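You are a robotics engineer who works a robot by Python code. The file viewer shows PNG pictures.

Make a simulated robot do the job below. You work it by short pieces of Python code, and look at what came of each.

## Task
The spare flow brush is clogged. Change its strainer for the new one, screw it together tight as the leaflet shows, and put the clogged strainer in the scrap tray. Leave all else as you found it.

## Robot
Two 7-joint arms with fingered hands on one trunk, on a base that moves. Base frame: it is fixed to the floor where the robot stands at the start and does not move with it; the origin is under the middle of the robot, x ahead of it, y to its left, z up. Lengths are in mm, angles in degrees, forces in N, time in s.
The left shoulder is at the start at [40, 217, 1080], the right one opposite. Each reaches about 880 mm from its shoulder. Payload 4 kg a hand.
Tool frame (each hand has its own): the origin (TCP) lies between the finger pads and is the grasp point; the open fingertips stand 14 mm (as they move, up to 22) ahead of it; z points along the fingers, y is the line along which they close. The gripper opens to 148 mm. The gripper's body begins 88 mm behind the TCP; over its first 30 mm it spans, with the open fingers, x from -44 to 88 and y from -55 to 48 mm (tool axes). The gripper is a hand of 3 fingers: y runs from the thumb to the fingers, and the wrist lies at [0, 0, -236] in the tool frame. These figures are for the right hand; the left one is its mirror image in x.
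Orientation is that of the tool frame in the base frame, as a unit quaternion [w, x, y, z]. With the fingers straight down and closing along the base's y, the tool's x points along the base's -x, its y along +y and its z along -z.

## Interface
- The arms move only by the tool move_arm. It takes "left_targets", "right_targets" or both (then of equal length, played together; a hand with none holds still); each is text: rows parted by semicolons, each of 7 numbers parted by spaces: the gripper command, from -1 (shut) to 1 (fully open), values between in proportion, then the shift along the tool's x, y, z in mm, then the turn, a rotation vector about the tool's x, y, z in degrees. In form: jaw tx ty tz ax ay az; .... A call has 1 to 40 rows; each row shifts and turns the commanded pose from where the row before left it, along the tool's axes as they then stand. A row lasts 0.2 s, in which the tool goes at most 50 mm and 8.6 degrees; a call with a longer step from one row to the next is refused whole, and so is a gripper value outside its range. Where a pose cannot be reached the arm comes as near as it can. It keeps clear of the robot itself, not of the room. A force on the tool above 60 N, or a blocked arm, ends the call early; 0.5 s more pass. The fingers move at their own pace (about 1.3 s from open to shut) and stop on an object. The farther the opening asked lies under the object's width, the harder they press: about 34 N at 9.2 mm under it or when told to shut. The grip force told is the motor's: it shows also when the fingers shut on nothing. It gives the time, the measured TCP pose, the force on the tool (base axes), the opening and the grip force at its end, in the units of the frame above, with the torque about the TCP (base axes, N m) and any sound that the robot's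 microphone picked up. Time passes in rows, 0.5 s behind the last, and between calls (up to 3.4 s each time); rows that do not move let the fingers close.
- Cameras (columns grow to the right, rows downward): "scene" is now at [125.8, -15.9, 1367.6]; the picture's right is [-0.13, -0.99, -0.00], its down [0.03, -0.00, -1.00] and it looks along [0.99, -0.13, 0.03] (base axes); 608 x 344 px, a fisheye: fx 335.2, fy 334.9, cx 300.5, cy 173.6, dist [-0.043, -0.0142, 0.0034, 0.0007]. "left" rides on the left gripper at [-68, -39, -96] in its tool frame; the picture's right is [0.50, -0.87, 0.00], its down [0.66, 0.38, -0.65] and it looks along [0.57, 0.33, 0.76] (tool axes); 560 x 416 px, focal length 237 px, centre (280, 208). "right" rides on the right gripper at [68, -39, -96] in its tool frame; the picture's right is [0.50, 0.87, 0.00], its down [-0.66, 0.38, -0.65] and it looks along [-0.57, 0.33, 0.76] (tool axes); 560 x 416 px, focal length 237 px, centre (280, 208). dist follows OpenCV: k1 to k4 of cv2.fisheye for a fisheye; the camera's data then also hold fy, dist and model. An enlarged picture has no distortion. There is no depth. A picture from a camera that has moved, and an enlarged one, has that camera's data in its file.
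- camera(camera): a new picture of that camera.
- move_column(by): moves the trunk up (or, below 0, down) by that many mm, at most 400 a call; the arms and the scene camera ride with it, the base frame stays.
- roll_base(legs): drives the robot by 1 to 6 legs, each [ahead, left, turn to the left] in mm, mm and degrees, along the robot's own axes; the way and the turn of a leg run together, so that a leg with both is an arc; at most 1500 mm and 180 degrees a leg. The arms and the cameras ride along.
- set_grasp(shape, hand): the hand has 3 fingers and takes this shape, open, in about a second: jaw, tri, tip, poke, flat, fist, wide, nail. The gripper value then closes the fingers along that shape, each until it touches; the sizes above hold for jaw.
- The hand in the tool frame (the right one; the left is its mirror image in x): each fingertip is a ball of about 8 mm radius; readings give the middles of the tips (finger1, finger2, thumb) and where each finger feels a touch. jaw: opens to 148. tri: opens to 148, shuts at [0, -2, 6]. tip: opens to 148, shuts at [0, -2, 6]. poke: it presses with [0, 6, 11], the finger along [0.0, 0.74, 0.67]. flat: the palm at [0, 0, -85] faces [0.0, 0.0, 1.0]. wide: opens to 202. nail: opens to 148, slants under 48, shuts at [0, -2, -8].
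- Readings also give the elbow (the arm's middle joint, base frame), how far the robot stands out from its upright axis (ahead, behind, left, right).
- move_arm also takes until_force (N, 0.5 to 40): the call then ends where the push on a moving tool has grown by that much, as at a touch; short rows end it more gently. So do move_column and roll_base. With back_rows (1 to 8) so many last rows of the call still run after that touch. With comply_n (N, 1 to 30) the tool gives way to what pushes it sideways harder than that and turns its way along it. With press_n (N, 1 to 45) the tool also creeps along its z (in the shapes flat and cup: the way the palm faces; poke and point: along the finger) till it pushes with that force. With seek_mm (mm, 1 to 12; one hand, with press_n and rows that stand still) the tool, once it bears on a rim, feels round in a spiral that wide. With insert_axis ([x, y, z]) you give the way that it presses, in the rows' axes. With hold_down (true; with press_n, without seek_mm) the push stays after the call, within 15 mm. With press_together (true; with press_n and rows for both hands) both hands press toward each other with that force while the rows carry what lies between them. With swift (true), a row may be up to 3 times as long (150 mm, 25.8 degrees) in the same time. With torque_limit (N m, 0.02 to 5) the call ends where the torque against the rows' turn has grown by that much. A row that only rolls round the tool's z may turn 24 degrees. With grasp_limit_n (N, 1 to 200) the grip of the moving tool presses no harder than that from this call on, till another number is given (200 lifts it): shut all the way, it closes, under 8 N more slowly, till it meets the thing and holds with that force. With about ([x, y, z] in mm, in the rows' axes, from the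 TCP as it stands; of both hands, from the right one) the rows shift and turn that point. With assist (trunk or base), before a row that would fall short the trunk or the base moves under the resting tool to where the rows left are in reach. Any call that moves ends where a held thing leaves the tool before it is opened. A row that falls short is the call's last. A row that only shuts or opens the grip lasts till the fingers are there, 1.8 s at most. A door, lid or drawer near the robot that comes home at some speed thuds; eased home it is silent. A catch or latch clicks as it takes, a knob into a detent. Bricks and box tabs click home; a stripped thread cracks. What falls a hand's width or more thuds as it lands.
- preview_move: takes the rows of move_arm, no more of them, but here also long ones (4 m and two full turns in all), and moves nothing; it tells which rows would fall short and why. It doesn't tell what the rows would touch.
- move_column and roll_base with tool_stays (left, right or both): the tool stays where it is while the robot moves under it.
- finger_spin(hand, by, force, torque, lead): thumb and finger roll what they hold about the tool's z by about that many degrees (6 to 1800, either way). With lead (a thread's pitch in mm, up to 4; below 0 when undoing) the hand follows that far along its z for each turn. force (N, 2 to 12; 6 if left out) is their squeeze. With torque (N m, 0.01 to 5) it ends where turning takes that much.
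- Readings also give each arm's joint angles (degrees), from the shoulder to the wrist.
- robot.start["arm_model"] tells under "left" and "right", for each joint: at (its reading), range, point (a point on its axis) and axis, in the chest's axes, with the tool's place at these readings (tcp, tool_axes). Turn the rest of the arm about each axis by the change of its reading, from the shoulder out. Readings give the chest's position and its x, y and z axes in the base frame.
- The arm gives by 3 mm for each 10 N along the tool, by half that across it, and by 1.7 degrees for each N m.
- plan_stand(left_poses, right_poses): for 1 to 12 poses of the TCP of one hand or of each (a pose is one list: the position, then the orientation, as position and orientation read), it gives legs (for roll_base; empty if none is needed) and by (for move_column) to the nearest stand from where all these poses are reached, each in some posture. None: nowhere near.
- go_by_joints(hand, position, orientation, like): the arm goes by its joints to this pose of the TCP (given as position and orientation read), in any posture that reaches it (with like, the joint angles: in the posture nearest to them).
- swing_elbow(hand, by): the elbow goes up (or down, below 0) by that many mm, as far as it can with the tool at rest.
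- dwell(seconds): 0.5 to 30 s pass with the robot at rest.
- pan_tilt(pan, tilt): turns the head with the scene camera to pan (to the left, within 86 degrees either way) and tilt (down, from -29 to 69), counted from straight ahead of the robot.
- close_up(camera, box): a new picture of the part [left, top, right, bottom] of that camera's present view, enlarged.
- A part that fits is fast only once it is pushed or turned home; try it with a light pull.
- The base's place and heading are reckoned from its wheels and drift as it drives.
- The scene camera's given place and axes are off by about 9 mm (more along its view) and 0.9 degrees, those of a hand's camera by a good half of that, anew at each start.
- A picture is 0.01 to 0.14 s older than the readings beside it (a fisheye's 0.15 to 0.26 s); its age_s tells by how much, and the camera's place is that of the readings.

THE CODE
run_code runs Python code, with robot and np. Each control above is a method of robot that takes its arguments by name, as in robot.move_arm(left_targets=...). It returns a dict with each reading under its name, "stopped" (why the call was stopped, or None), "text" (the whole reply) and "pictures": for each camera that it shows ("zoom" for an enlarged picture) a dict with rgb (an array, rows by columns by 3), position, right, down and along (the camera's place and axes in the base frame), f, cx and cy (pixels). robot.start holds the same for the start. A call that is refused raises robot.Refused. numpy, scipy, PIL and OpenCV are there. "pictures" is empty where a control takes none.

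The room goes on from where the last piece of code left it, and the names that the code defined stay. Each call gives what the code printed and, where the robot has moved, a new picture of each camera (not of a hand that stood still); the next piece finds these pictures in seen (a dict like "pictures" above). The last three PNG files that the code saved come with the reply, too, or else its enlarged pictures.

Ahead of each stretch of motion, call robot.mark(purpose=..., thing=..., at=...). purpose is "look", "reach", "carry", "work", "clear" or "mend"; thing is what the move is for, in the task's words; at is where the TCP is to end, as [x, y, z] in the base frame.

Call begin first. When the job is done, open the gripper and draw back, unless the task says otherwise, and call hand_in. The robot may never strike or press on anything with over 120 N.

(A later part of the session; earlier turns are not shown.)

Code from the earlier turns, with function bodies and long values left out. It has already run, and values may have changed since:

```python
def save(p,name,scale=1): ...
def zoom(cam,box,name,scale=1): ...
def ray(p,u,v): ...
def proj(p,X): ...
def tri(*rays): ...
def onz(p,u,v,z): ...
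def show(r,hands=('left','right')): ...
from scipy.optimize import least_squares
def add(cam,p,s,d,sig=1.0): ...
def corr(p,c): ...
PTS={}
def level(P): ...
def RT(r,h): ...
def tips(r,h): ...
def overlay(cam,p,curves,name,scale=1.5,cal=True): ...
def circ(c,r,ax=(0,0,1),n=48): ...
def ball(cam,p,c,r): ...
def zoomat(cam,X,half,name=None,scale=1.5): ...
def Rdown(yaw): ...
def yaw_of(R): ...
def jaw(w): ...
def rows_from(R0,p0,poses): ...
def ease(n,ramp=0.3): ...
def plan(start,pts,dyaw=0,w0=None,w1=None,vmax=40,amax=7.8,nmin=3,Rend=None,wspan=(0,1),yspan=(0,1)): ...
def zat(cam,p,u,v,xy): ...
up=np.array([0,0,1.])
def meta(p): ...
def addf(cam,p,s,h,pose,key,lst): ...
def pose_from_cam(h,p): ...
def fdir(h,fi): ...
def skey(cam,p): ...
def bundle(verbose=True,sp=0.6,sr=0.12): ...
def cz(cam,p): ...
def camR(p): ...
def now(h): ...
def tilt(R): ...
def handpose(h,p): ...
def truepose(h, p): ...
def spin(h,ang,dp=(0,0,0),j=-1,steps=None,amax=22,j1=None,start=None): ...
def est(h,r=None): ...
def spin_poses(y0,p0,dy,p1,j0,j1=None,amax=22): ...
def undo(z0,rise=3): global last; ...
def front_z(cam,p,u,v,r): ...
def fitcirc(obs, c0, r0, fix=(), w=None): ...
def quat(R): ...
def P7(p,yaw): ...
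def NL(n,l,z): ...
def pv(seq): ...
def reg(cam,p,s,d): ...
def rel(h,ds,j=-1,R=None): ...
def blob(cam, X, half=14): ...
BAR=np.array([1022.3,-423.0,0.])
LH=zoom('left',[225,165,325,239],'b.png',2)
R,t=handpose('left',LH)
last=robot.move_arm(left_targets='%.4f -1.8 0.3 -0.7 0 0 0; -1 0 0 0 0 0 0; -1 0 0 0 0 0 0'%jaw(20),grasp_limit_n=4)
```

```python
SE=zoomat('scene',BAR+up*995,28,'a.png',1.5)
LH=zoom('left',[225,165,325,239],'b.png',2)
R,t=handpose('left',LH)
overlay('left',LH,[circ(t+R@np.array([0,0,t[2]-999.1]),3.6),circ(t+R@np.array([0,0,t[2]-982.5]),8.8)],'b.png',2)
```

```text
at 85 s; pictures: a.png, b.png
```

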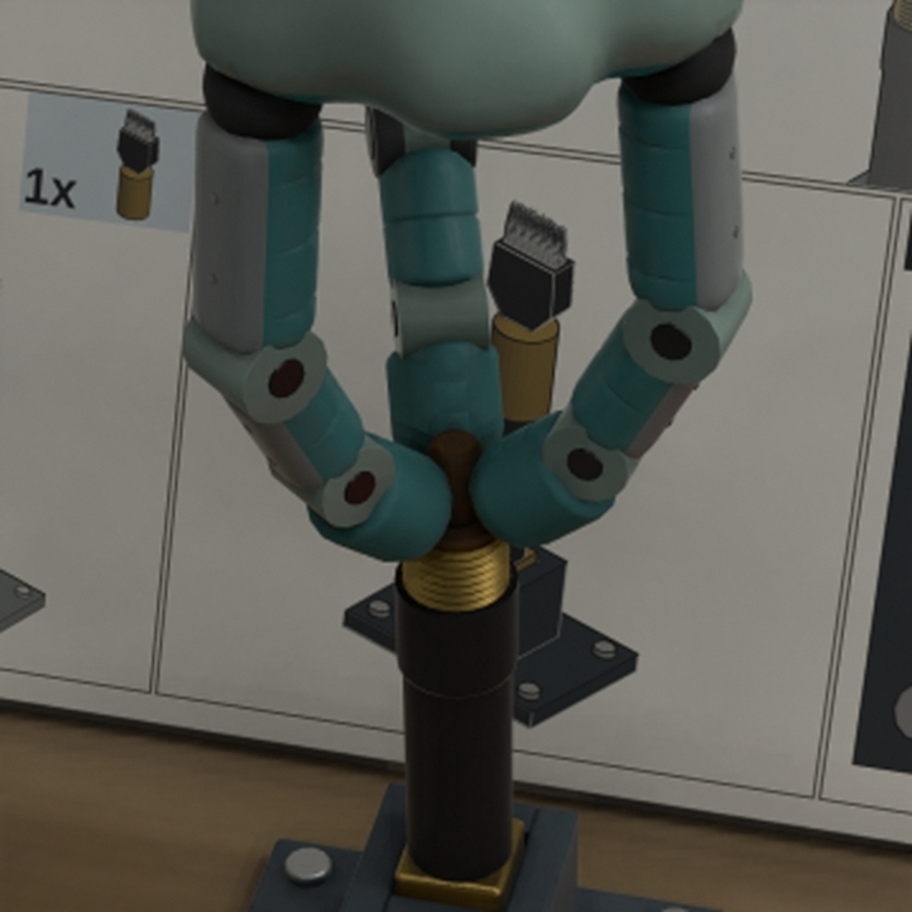

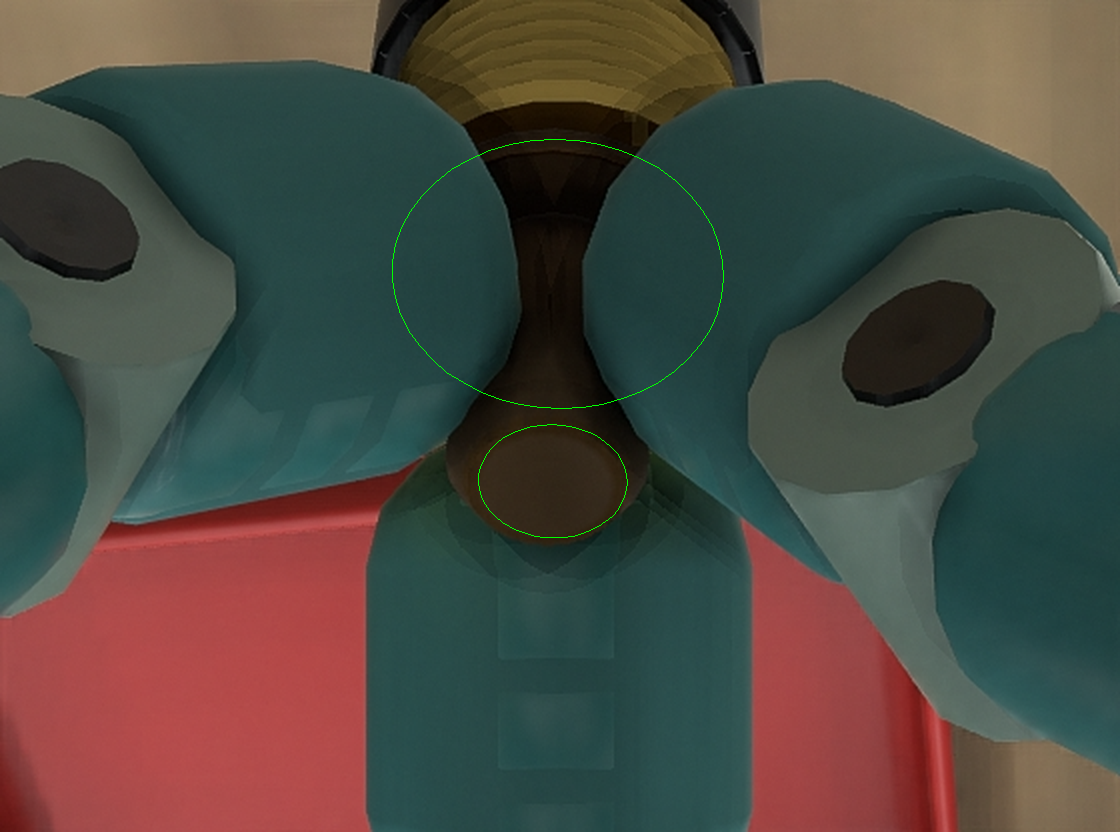

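```python
robot.mark(purpose="carry", thing="the clogged strainer, to the scrap tray", at=[895,-522,895])
last=robot.move_arm(left_targets=rel('left',[up*a for a in (2.5,5,7,8,8,7,4.5)]));show(last,['left'])
print(est('left')[1])
```

```text
t 87.1 stopped None
left pos [1022.8 -423.6 1042.6] q [0.0, -0.643, 0.766, 0.001] F [-0.1, 0.2, -0.5] T [-0.03, -0.02, 0.03] w 5.3 g 4.5
   j [106.4, 4.7, -100.3, 53.1, -109.1, 113.5, 19.8] elbow [883.0, -172.3, 1258.9] tips [[-9.7, 5.9, 5.7], [9.5, 5.5, 6.2], [0.3, -10.0, 6.4]]
   left_touch: [[-5.3, 3.1, 6.0], [4.1, 3.0, 6.6], [0.0, -3.8, 6.8]]
   left joints allow a turn about the tool's z of: [190.0, -160.0]
   robot x, y, heading: [441.9, -248.6, -19.7]
   chest position: [444.0, -252.3, 1158.3]
[1021.96 -423.56 1042.66]
at 87 s; pictures: scene, left
```

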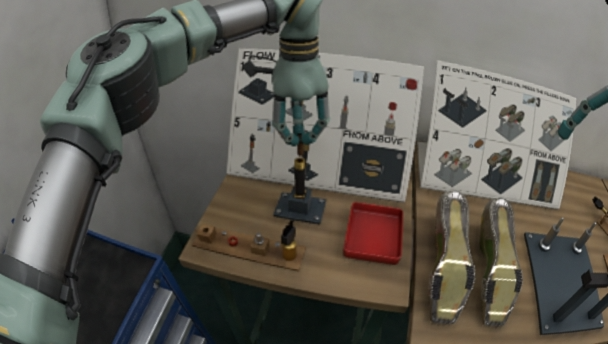

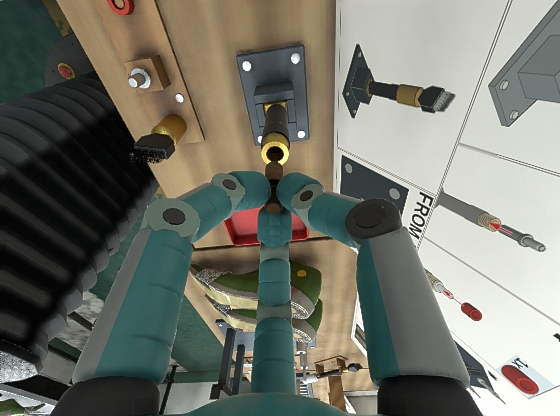

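```python
SE=zoomat('scene',BAR+up*1000,28,'a.png',1.5)
LH=zoom('left',[225,135,325,209],'b.png',2)
RH=zoomat('right',BAR+up*1005,25,'c.png',2)
```

```text
at 87 s; pictures: a.png, b.png, c.png
```

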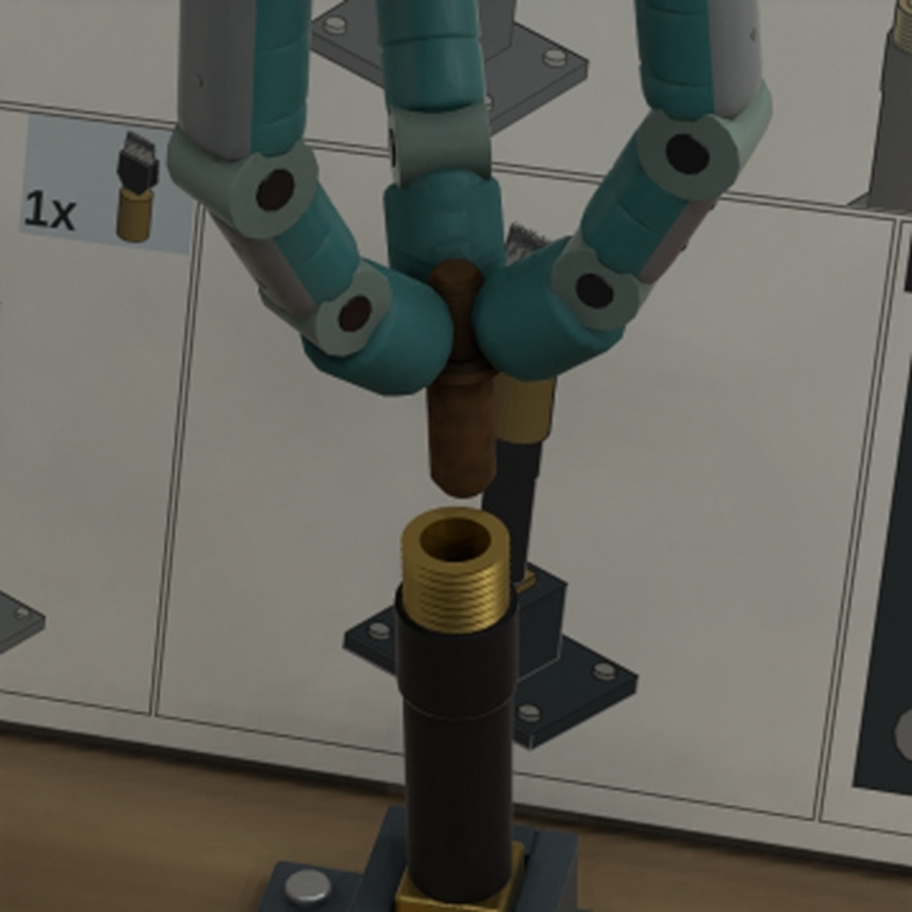

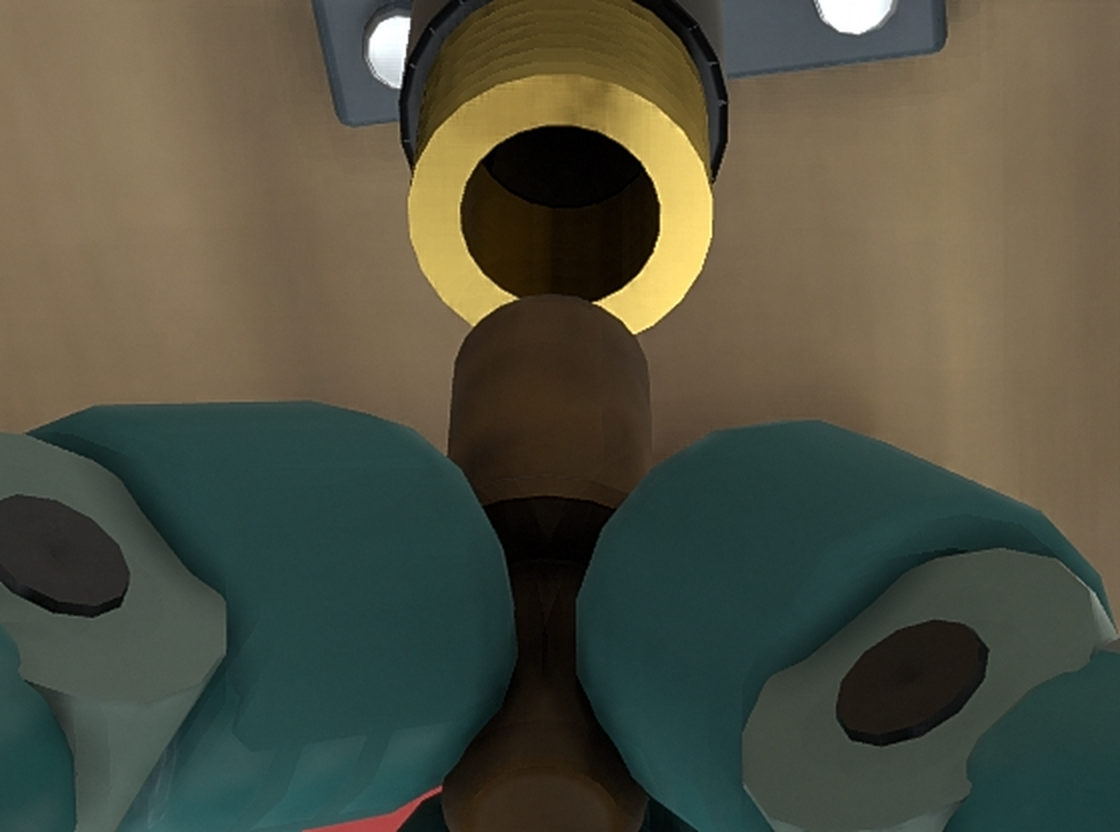

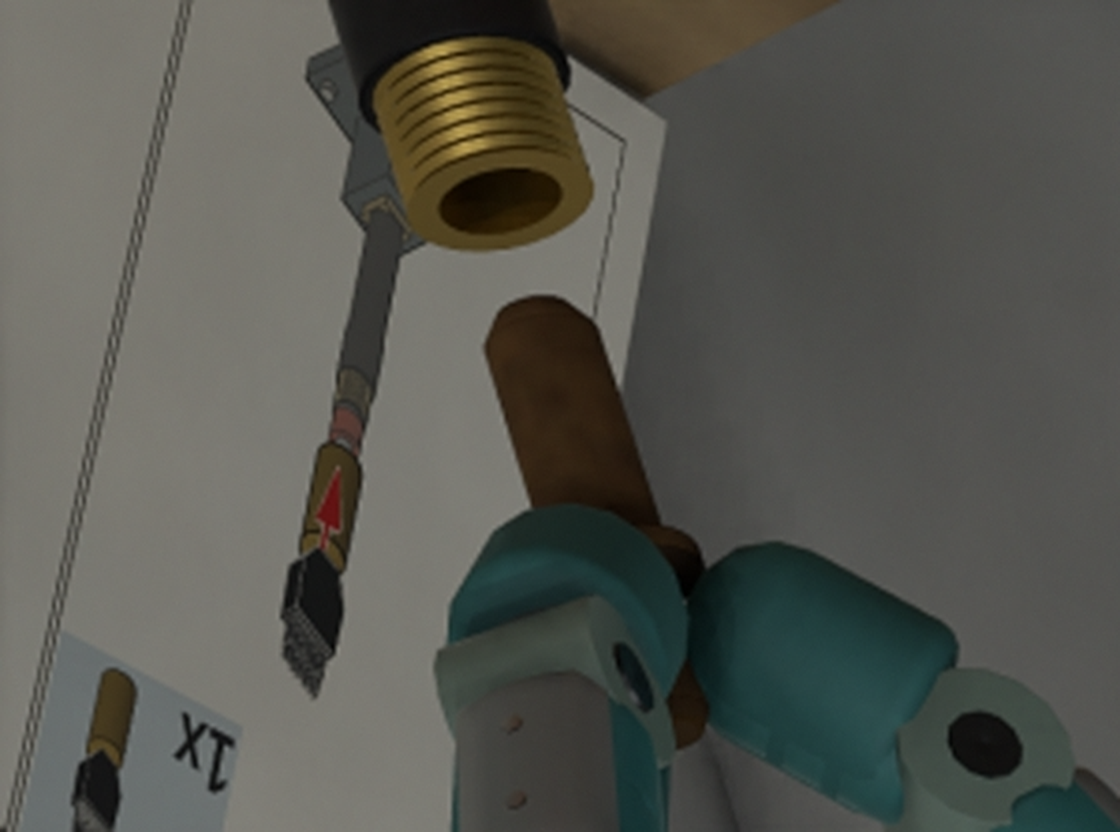

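```python
R,t=handpose('left',LH);SE2=reg('scene',SE,1.5,{'sBL':(308,885)})
BORE_OBS=[('left',LH,2,[(461,215),(660,215),(561,125),(490,152),(632,152),(490,280),(632,280)]),('scene',SE2,1.5,[(421,538),(491,538),(456,517),(456,561)])]
x,e=fitcirc(BORE_OBS,BAR+up*980.5,6.5);print('bore',x,e);BORE=x[:3].copy()
print('tip',zat('scene',SE2,463/1.5,498/1.5,t[:2]-4*np.array([0.96,-0.27])),t)
sl=est('left')
TP=NL(1048,30,0)
pl=plan(sl,[[985,-452,1038],[925,-510,985],TP+up*940,TP+up*909],w0=0,w1=0,vmax=34)
print(len(pl),TP)
last=robot.move_arm(left_targets=rows_from(*sl,pl));show(last,['left'])
last=robot.move_arm(left_targets=rel('left',[-up*3,-up*2.5,-up*2,-up*1.5]),until_force=1.5);show(last,['left'])
```

```text
scene shift px [[1.0, -3.2]]
bore [1021.24 -422.57  981.56    6.48] 0.23
tip [1017.5  -422.63  993.77] [1021.4  -423.53 1042.7 ]
9 [ 905.04 -528.58    0.  ]
t 89.6 stopped None
left pos [ 904.5 -528.2  907.2] q [-0.001, -0.644, 0.765, 0.0] F [0.6, -0.4, -0.3] T [-0.05, 0.0, 0.01] w 5.3 g 4.2
   j [92.9, -6.9, -98.3, 62.6, -114.5, 100.4, 47.7] elbow [864.7, -247.0, 1174.9] tips [[-9.7, 5.9, 5.7], [9.5, 5.5, 6.2], [0.3, -10.0, 6.4]]
   left_touch: [[-4.8, 2.8, 6.2], [4.4, 3.2, 5.7], [0.1, -3.4, 5.3]]
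   left joints allow a turn about the tool's z of: [220.0, -140.0]
   robot x, y, heading: [441.9, -248.6, -19.7]
   chest position: [443.7, -252.0, 1158.9]
t 90.8 stopped None
left pos [ 905.8 -529.6  899.8] q [-0.002, -0.644, 0.765, 0.001] F [-0.9, -1.1, 0.1] T [0.01, 0.0, -0.01] w 5.3 g 4.2
   j [92.0, -7.2, -98.6, 61.7, -114.7, 99.7, 47.5] elbow [863.2, -247.9, 1168.0] tips [[-9.7, 5.9, 5.7], [9.5, 5.5, 6.2], [0.3, -10.0, 6.4]]
   left_touch: [[-5.6, 3.2, 5.9], [4.7, 3.1, 6.0], [-0.1, -4.2, 5.9]]
   left joints allow a turn about the tool's z of: [220.0, -140.0]
   robot x, y, heading: [441.9, -248.6, -19.7]
   chest position: [443.8, -252.0, 1158.9]
at 91 s; pictures: scene, left
```

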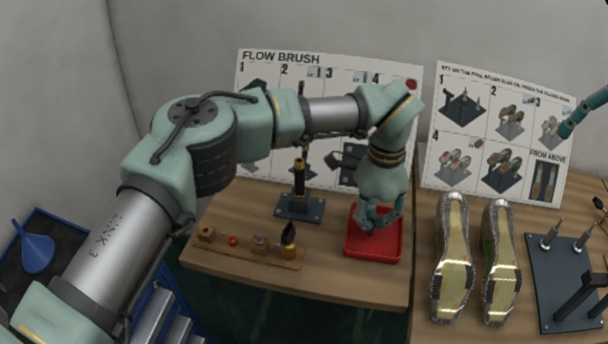

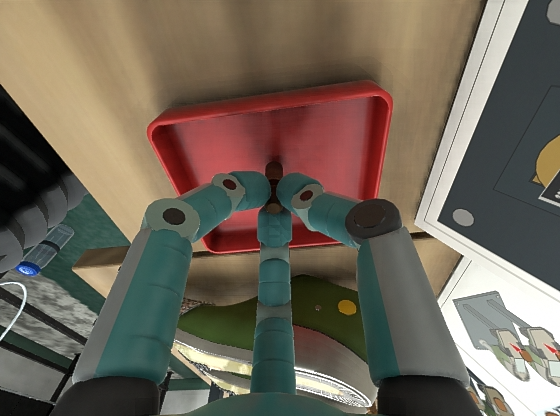

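```python
R,t=est('left')
SE=zoomat('scene',t-up*40,28,'a.png',1.5)
RH=zoomat('right',t-up*40,30,'c.png',2)
```

```text
at 91 s; pictures: a.png, c.png
```

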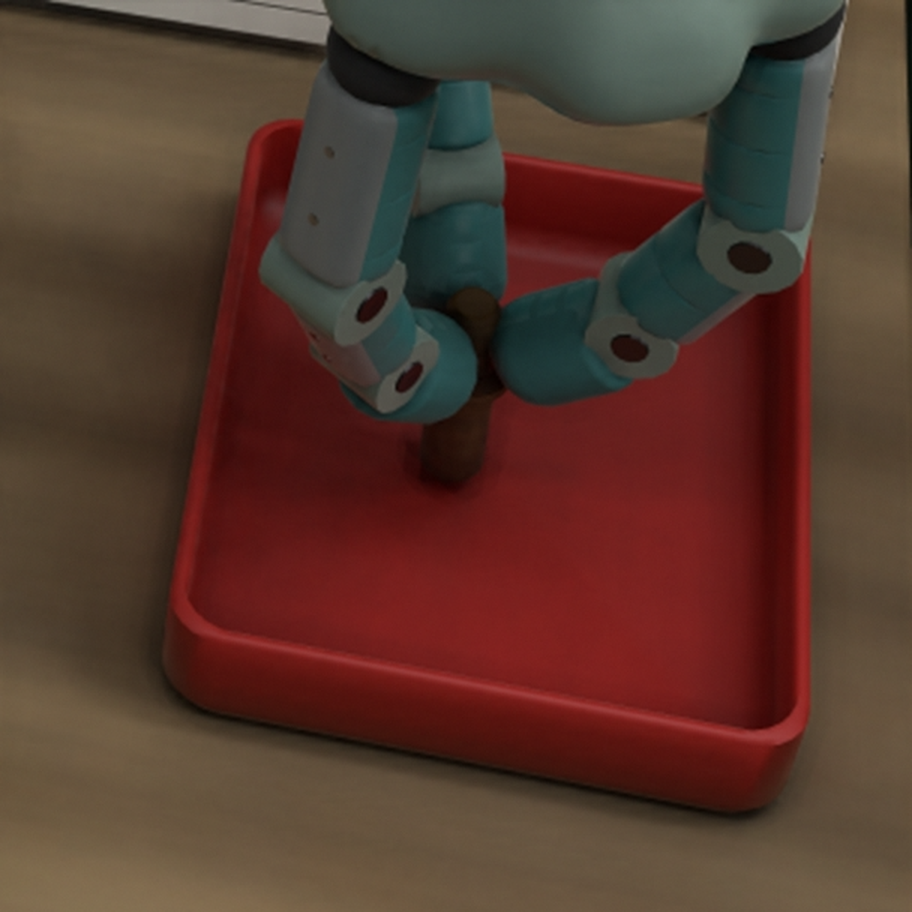

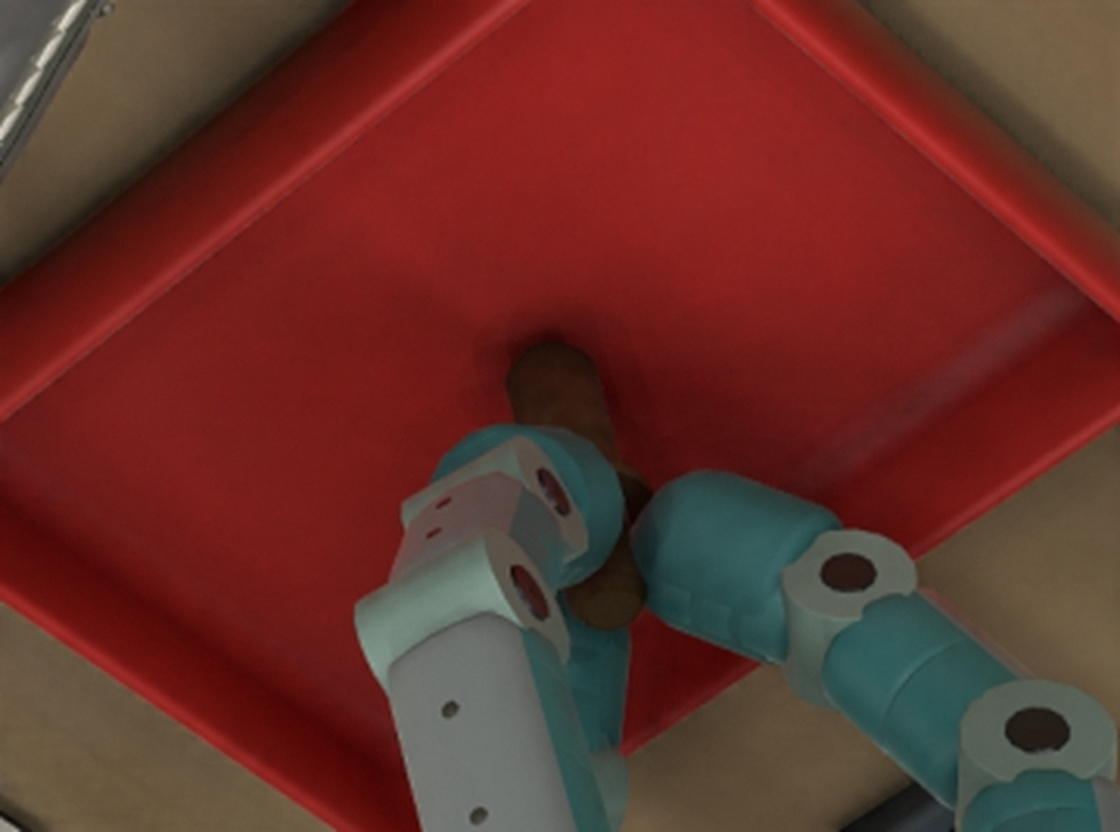

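```python
robot.mark(purpose="clear", thing="the clogged strainer in the scrap tray", at=[905,-529,900])
last=robot.move_arm(left_targets=rel('left',[[0,0,0]],j=[jaw(30)]))
robot.mark(purpose="reach", thing="the new strainer", at=[940.5,-316.3,901])
sl=est('left');p=sl[1];print(PTS['new'])
NEW=PTS['new'].copy()
pl=plan(sl,[p+up*35,[912,-470,988],[928,-365,998],[NEW[0]-1,NEW[1]-4,962],NEW+up*22],dyaw=28-yaw_of(sl[0]),w0=30,w1=27,vmax=38,yspan=(0.1,0.8))
print(len(pl))
last=robot.move_arm(left_targets=rows_from(*sl,pl));show(last,['left'])
```

```text
[ 940.61 -316.22  900.4 ]
12
t 94.9 stopped None
left pos [ 939.5 -315.4  921.3] q [0.001, -0.243, 0.97, -0.003] F [0.1, -0.1, -0.5] T [0.02, -0.03, 0.02] w 27.5 g 0.1
   j [97.6, 27.5, -102.0, 101.0, -114.3, 96.0, 1.1] elbow [912.1, -37.8, 1201.7] tips [[-19.1, 11.4, 5.5], [19.2, 10.3, 6.8], [0.0, -22.5, 6.1]]
   left joints allow a turn about the tool's z of: [170.0, -200.0]
   robot x, y, heading: [441.9, -248.6, -19.7]
   chest position: [445.3, -251.4, 1164.1]
at 95 s; pictures: scene, left
```

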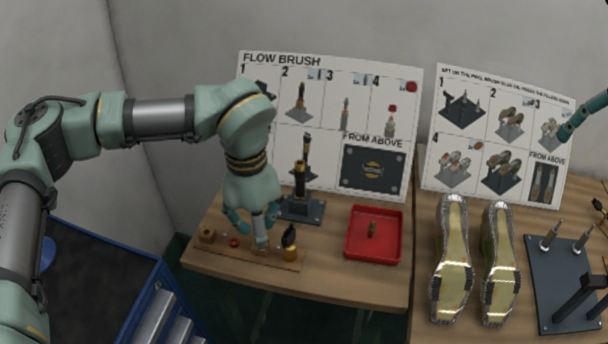

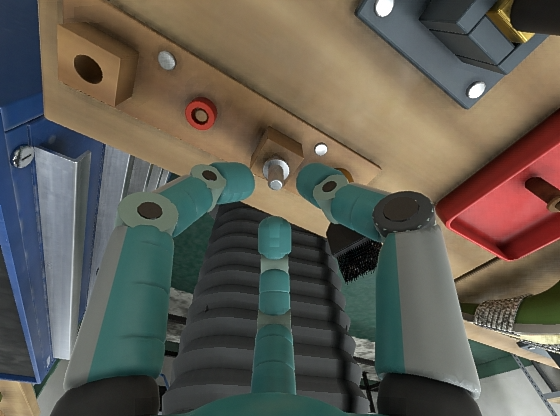

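```python
print(est('left')[1])
zoomat('scene',TP+up*860,40,'c.png',1.2)
SE=zoomat('scene',NEW+up*0,28,'a.png',1.5)
LH=zoom('left',[225,145,325,219],'b.png',2)
overlay('left',LH,[circ(NEW,3.6),circ(NEW-up*16.6,8.8)],'b.png',2)
```

```text
[ 939.62 -315.88  921.35]
at 95 s; pictures: c.png, a.png, b.png
```

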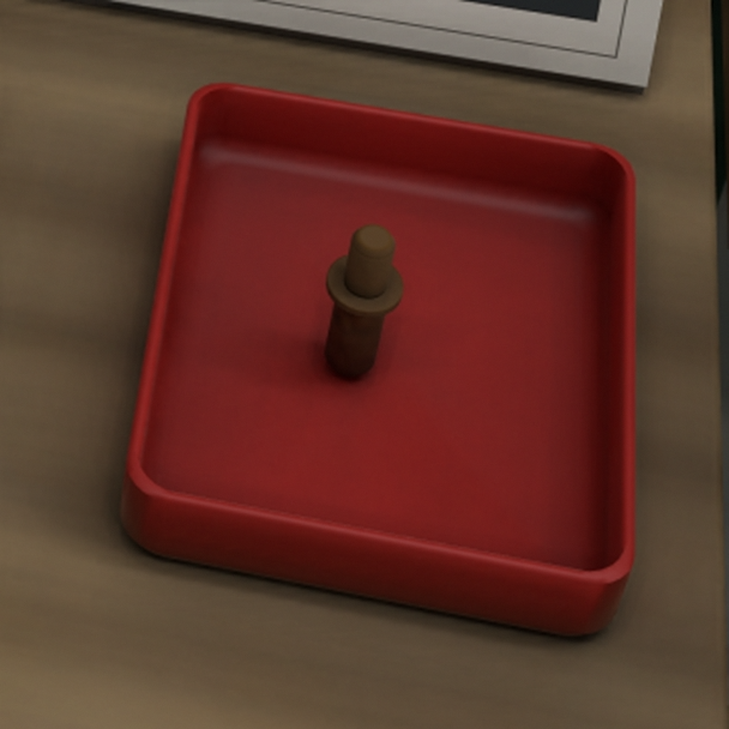

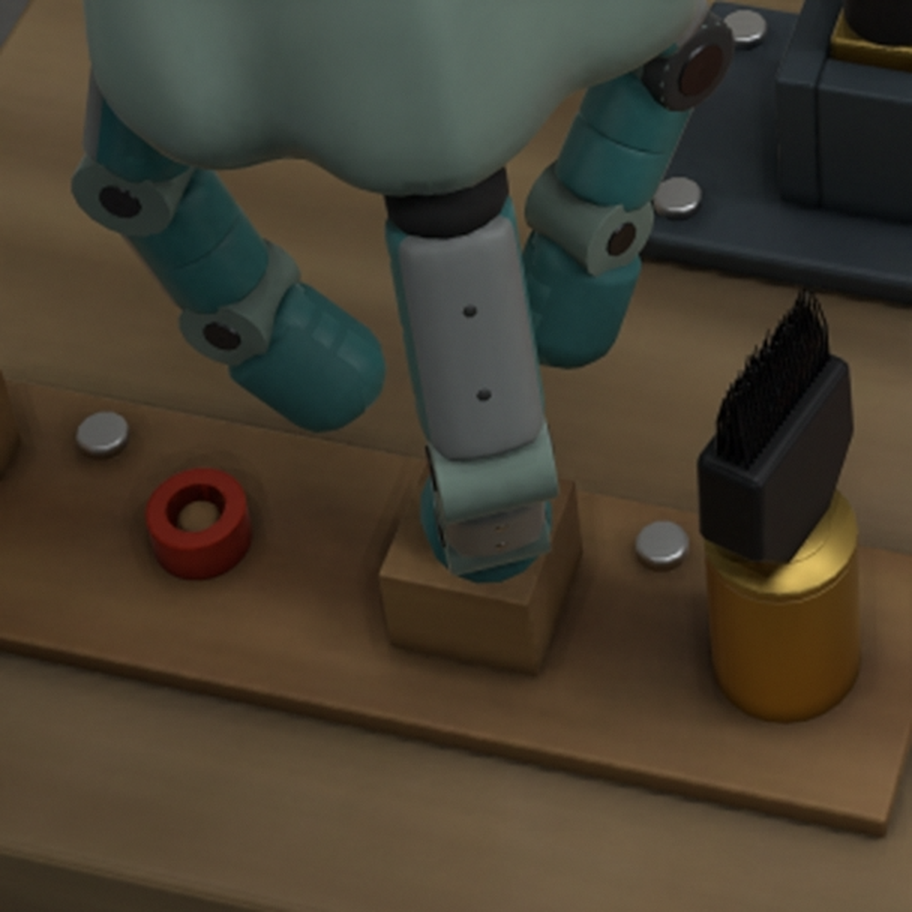

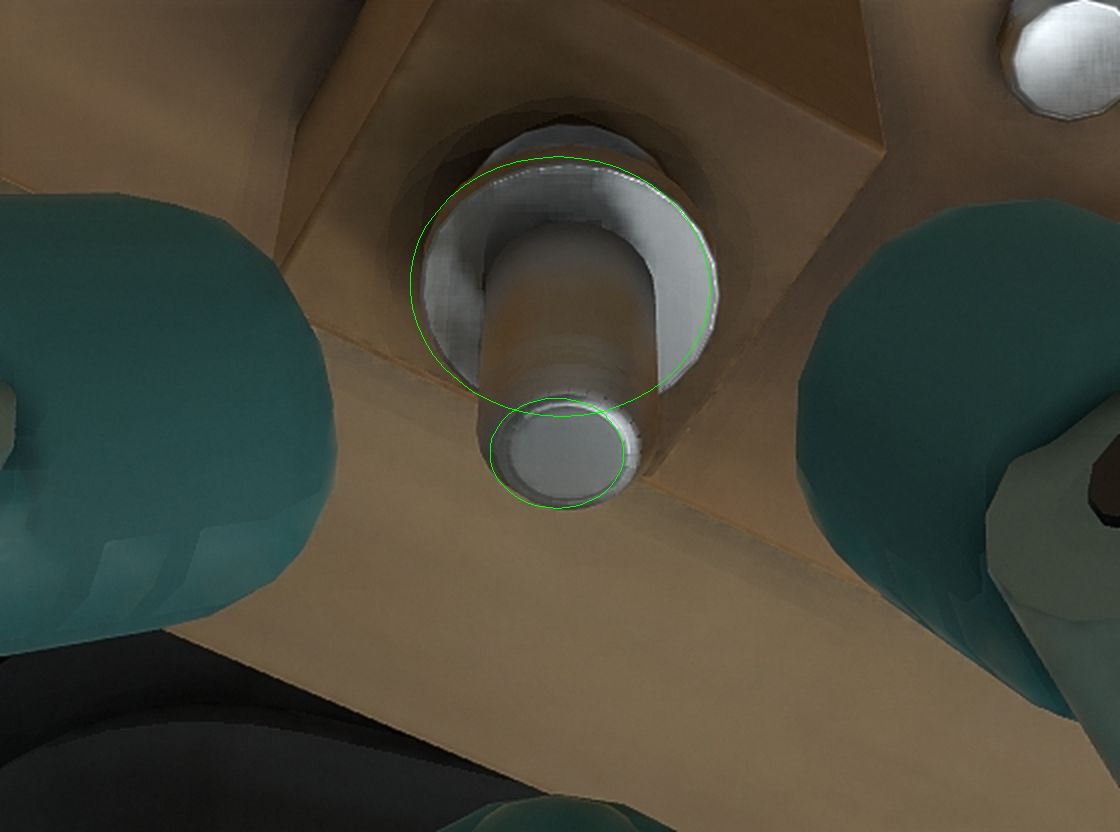

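```python
R,t=handpose('left',LH)
X=onz(cz('left',LH),567/2,455/2,NEW[2]);d=X+up*0.3-t;print(d)
s=np.diff(np.r_[0,ease(4)])
last=robot.move_arm(left_targets=rel('left',[d*a for a in s],j=[jaw(26),jaw(24),jaw(22),jaw(21)]));show(last,['left'])
print(est('left')[1])
```

```text
[  0.83  -0.56 -20.68]
t 96.2 stopped None
left pos [ 938.7 -316.4  900.2] q [0.001, -0.243, 0.97, -0.003] F [-0.2, 0.1, -1.3] T [0.01, -0.01, -0.04] w 19.0 g 0.1
   j [95.4, 27.4, -102.6, 101.0, -115.8, 94.3, 2.3] elbow [915.4, -37.3, 1190.5] tips [[-16.2, 9.5, 6.2], [15.5, 8.8, 5.7], [-0.7, -19.2, 6.3]]
   left joints allow a turn about the tool's z of: [180.0, -200.0]
   robot x, y, heading: [441.9, -248.6, -19.7]
   chest position: [445.4, -251.4, 1164.1]
[ 939.08 -315.9   901.24]
at 96 s; pictures: scene, left
```

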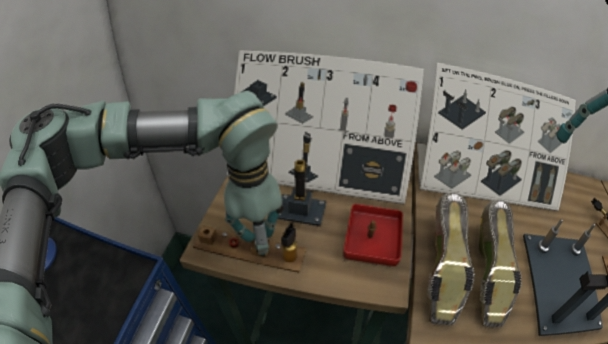

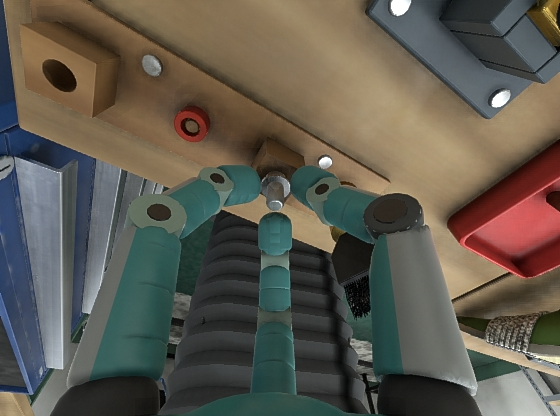

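```python
LH=zoom('left',[225,165,325,239],'b.png',2)
R,t=handpose('left',LH);print(t)
overlay('left',LH,[circ(t+R@np.array([0,0,t[2]-NEW[2]]),3.6),circ(t+R@np.array([0,0,t[2]-NEW[2]+16.6]),8.8)],'b.png',2)
```

```text
[ 939.33 -315.57  901.94]
at 96 s; pictures: b.png
```

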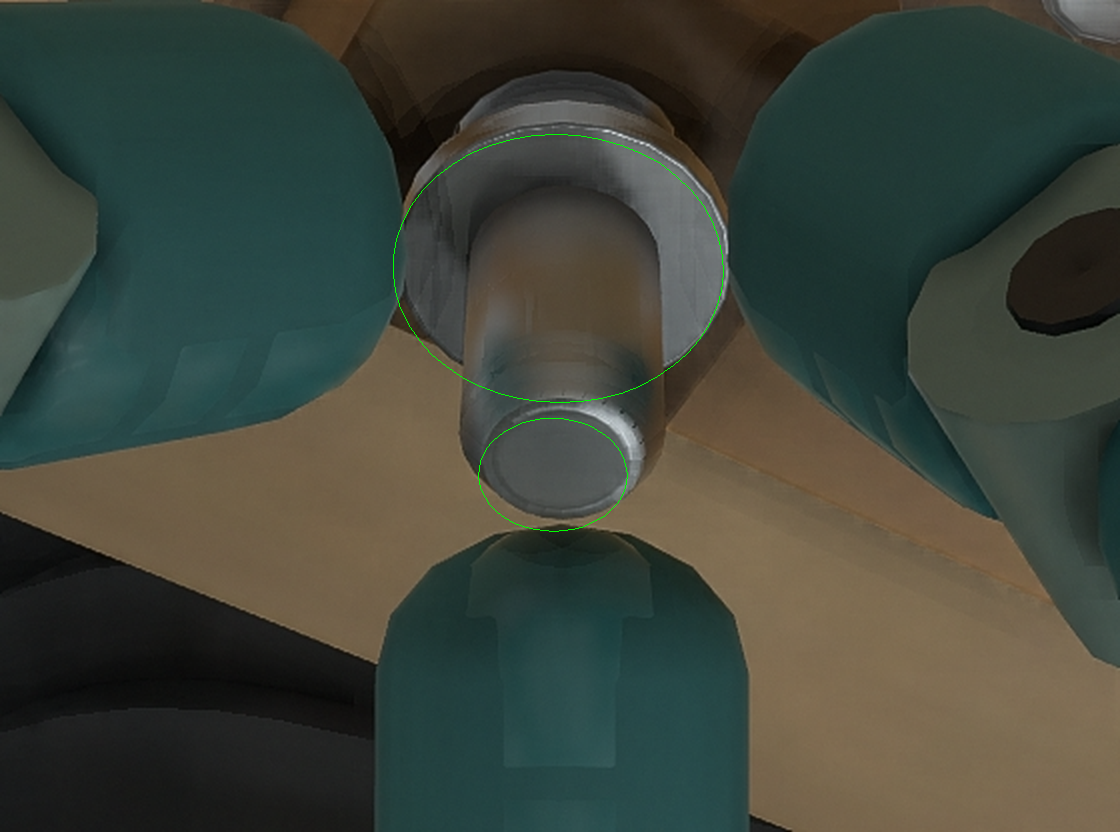

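```python
last=robot.move_arm(left_targets='%.4f -0.7 -0.9 0.6 0 0 0; -1 0 0 0 0 0 0; -1 0 0 0 0 0 0'%jaw(17),grasp_limit_n=4);show(last,['left'])
print(est('left')[1])
```

```text
t 97.5 stopped None
left pos [ 941.6 -316.6  900.2] q [0.001, -0.243, 0.97, -0.003] F [0.2, 0.0, 0.2] T [-0.04, 0.02, 0.03] w 7.0 g 3.8
   j [95.3, 27.3, -102.7, 100.5, -115.8, 94.1, 1.9] elbow [915.0, -40.0, 1191.5] tips [[-11.1, 5.9, 4.7], [10.5, 6.0, 6.0], [0.2, -9.7, 6.0]]
   left_mean force: [0.41, -0.01, 0.27]
   left_touch: [[-3.2, 3.5, 5.1], [5.0, 4.4, 5.2], [0.4, -3.3, 5.6]]
   right_mean force: [0.31, 0.17, -0.56]
   left joints allow a turn about the tool's z of: [170.0, -200.0]
   robot x, y, heading: [441.9, -248.6, -19.7]
   chest position: [445.5, -251.4, 1164.1]
[ 941.06 -315.86  900.26]
at 98 s; pictures: scene, left
```

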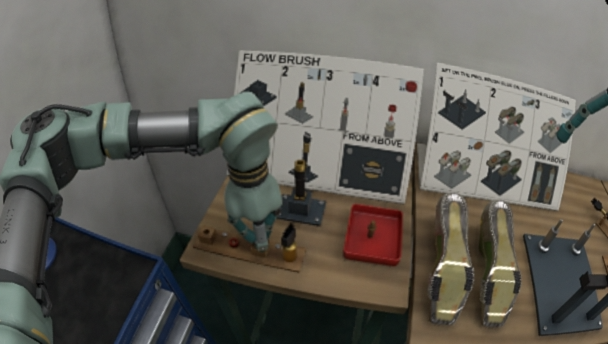

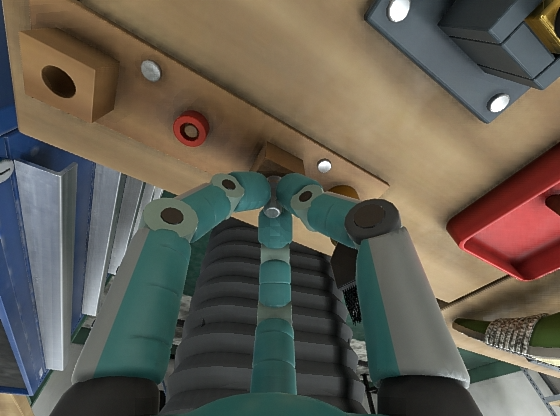

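```python
LH=zoom('left',[225,165,325,239],'b.png',2)
```

```text
at 98 s; pictures: b.png
```

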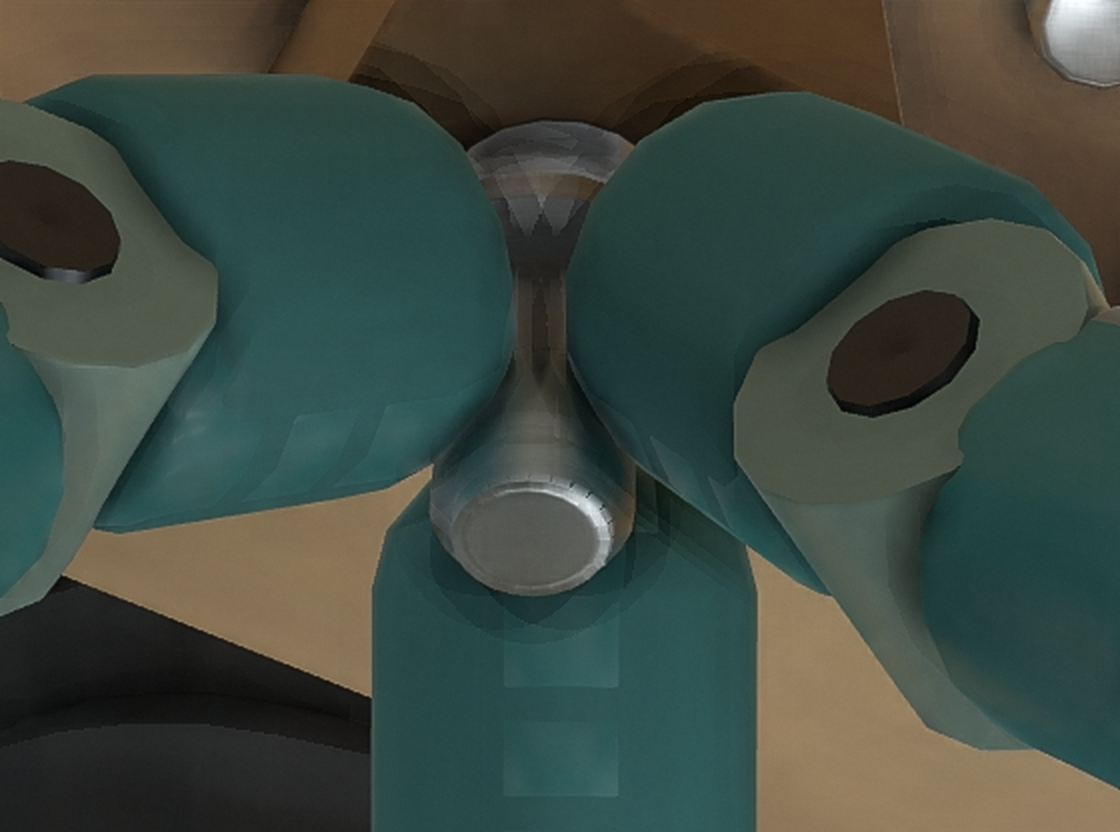

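```python
robot.mark(purpose="carry", thing="the new strainer, into the barrel", at=[1021.3,-422.6,999])
sl=est('left');p=sl[1]
pl=[(sl[0],p+up*a,-1) for a in (2.5,7.5,15,25)]
pl+=plan((sl[0],p+up*25),[p+up*60,[952,-331,1015],[992,-384,1046],BORE*[1,1,0]+up*1037],dyaw=80-yaw_of(sl[0]),w0=0,w1=0,vmax=30,yspan=(0.2,0.92))[1:]
P_=np.array([a[1] for a in pl]);print(np.round(np.linalg.norm(np.diff(P_,axis=0),axis=1)))
last=robot.move_arm(left_targets=rows_from(*sl,pl));show(last,['left'])
```

```text
[ 5.  8. 10. 22. 20. 24. 22. 19. 23. 24. 22. 20. 15.  7.]
t 101.1 stopped None
left pos [1021.3 -423.  1038.1] q [0.001, -0.641, 0.767, 0.003] F [0.0, -0.8, -0.7] T [-0.04, 0.0, -0.01] w 7.0 g 3.9
   j [105.8, 5.1, -100.8, 54.6, -108.6, 112.1, 20.9] elbow [884.6, -173.6, 1258.0] tips [[-11.1, 5.9, 4.7], [10.5, 6.0, 6.0], [-0.2, -9.2, 5.4]]
   left_touch: [[-4.1, 4.4, 5.5], [4.4, 3.9, 4.5], [0.3, -3.6, 6.2]]
   left joints allow a turn about the tool's z of: [190.0, -160.0]
   robot x, y, heading: [441.9, -248.6, -19.7]
   chest position: [445.4, -253.4, 1163.5]
at 101 s; pictures: scene, left
```

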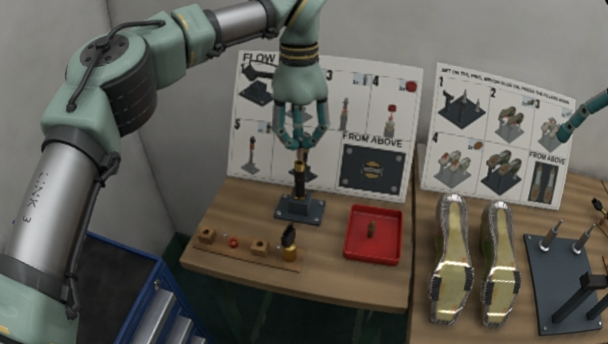

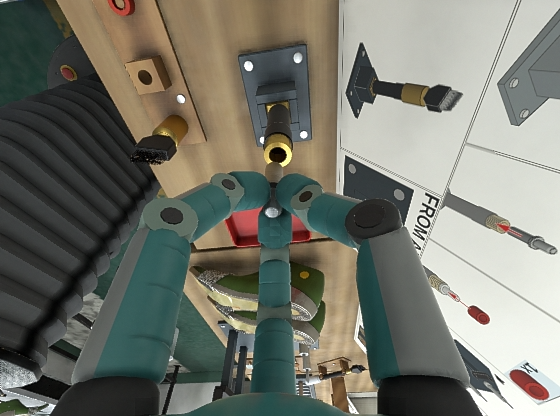

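```python
print(est('left')[1])
SE=zoomat('scene',BAR+up*1000,28,'a.png',1.5)
LH=zoom('left',[225,140,325,214],'b.png',2)
RH=zoomat('right',BAR+up*1005,25,'c.png',2)
```

```text
[1020.68 -423.06 1038.09]
at 101 s; pictures: a.png, b.png, c.png
```

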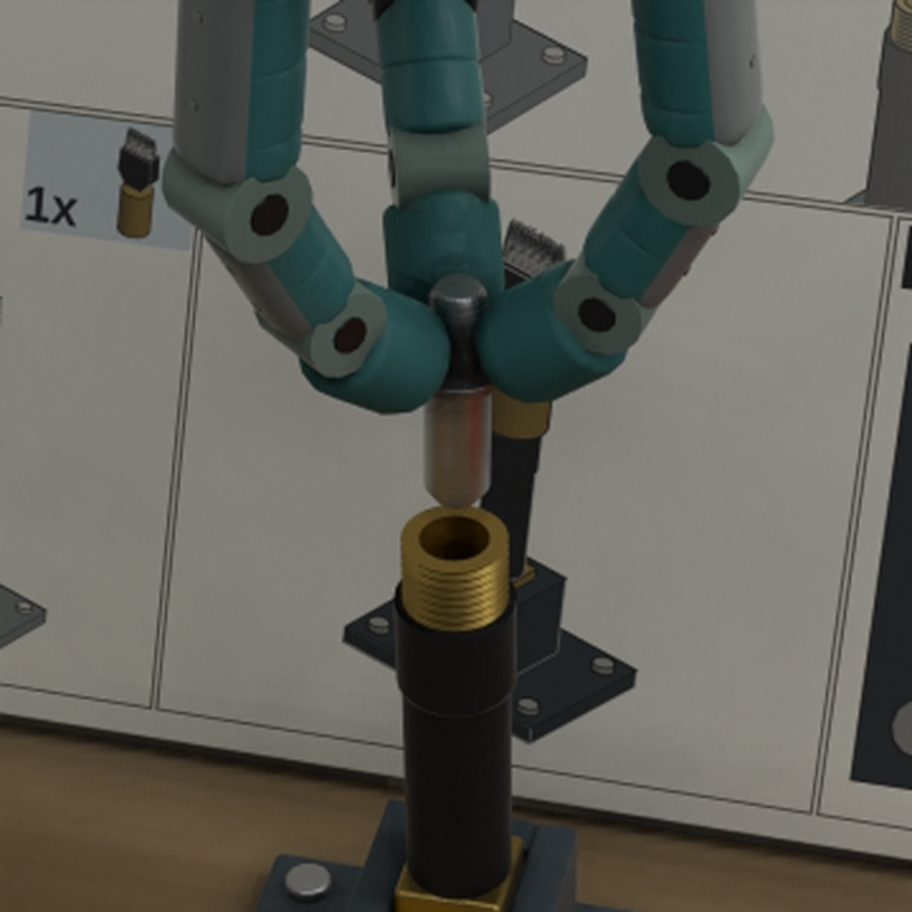

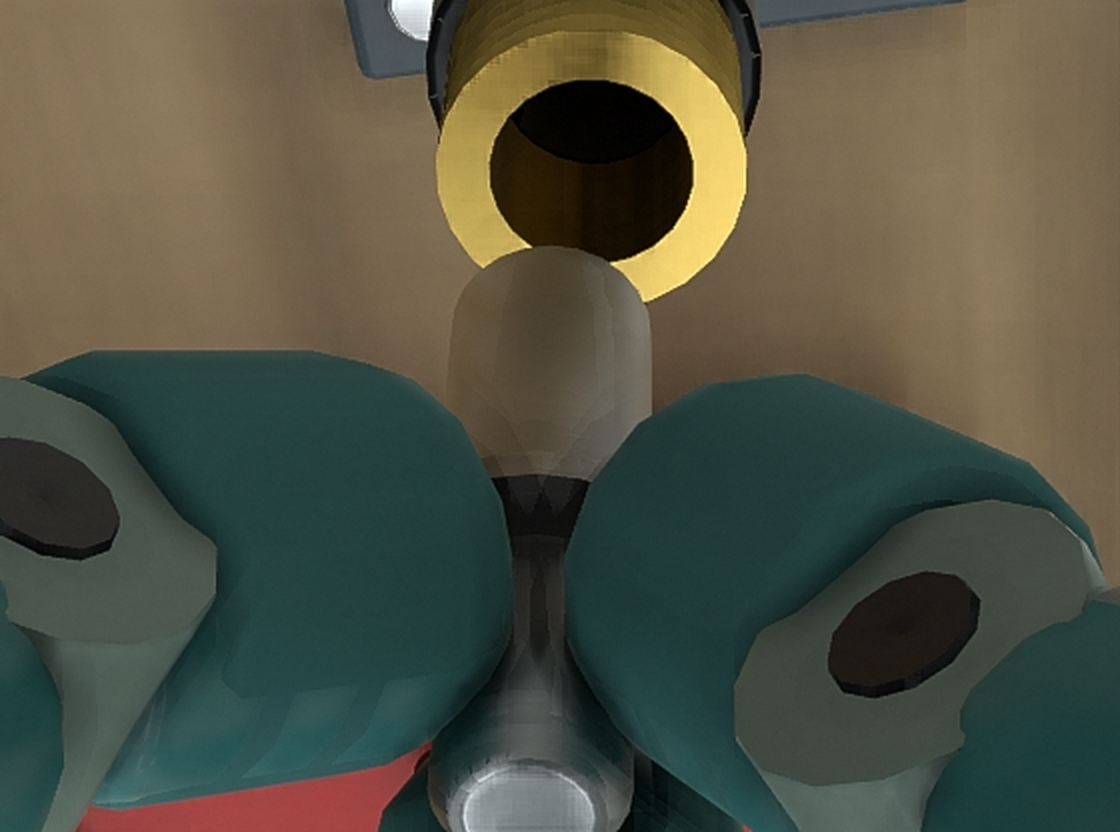

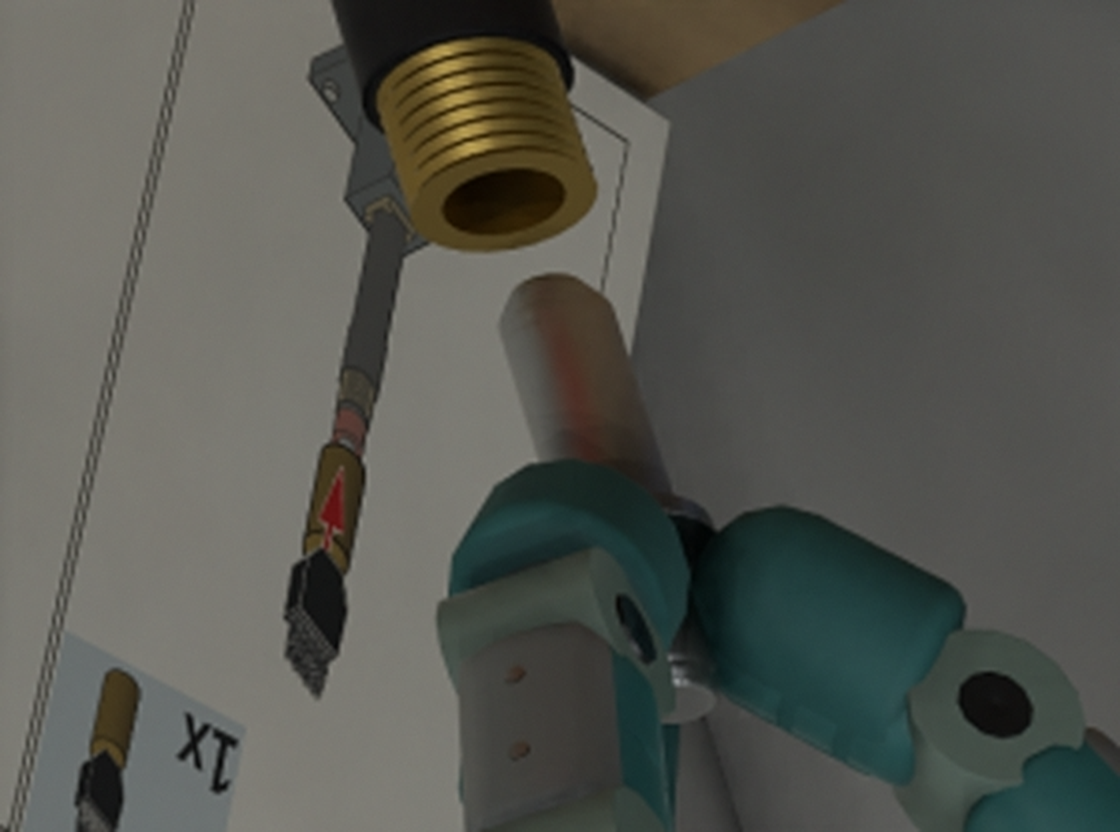

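```python
def regto(cam,p,s,X,uv):
    m=np.array(uv)/s-proj(cz(cam,p),X);p2=dict(p);p2['cx']=p['cx']+m[0];p2['cy']=p['cy']+m[1];print(cam,'shift',m*s);return p2
def fitaxis(obs,z0):
    rays=[ray(cz(c,p),u/s,v/s) for c,p,s,pts in obs for u,v in pts]
    def res(x):
        a=np.array([x[2],x[3],1.]);out=[]
        for o,d in rays:
            n=np.cross(a,d);n/=np.linalg.norm(n);out.append((np.array([x[0],x[1],z0])-o)@n)
        return out
    s=least_squares(res,[BORE[0],BORE[1],0,0]);return s.x[:2],np.degrees(s.x[2:]),np.round(s.fun,2)
Sx=regto('scene',SE,1.5,BORE,(454,537));Lx=regto('left',LH,2,BORE,(591,170));Rx=regto('right',RH,2,BORE,(504,201))
c,tl,e=fitaxis([('scene',Sx,1.5,[(458,292),(457.5,485)]),('left',Lx,2,[(551.5,330),(531.5,790)]),('right',Rx,2,[(553.5,311),(595,447)])],991.5)
print('tip xy',c,'offset to bore',BORE[:2]-c,'tilt',tl,e)
print('tip z',zat('scene',Sx,457/1.5,509/1.5,c-4*np.array([0.96,-0.27])))
```

```text
scene shift [-1.9  -3.47]
left shift [ 12.33 -20.52]
right shift [ -2.41 -12.51]
tip xy [1018.62 -422.49] offset to bore [ 2.62 -0.08] tilt [-0.31 -0.55] [-0.01 -0.02  0.07  0.03  0.01  0.11]
tip z [1014.86 -421.15  993.38]
at 101 s; pictures: none, as the robot has not moved
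```

```python
last=robot.move_arm(left_targets=rel('left',[[1.4,0,-2.5],[1.1,0,-4],[0,0,-3]]));show(last,['left'])
```

```text
t 102.2 stopped None
left pos [1023.3 -425.  1028.6] q [0.002, -0.64, 0.768, 0.003] F [0.5, -0.2, 0.4] T [-0.02, 0.01, 0.0] w 7.0 g 4.5
   j [104.7, 4.8, -100.9, 54.0, -108.8, 111.1, 21.0] elbow [883.7, -180.2, 1253.5] tips [[-11.1, 5.9, 4.7], [10.5, 6.0, 6.0], [-0.2, -9.2, 5.4]]
   left_touch: [[-4.4, 4.2, 5.4], [4.1, 4.2, 4.7], [0.6, -2.8, 6.1]]
   left joints allow a turn about the tool's z of: [190.0, -160.0]
   robot x, y, heading: [441.9, -248.6, -19.7]
   chest position: [445.3, -253.4, 1163.5]
at 102 s; pictures: scene, left
```

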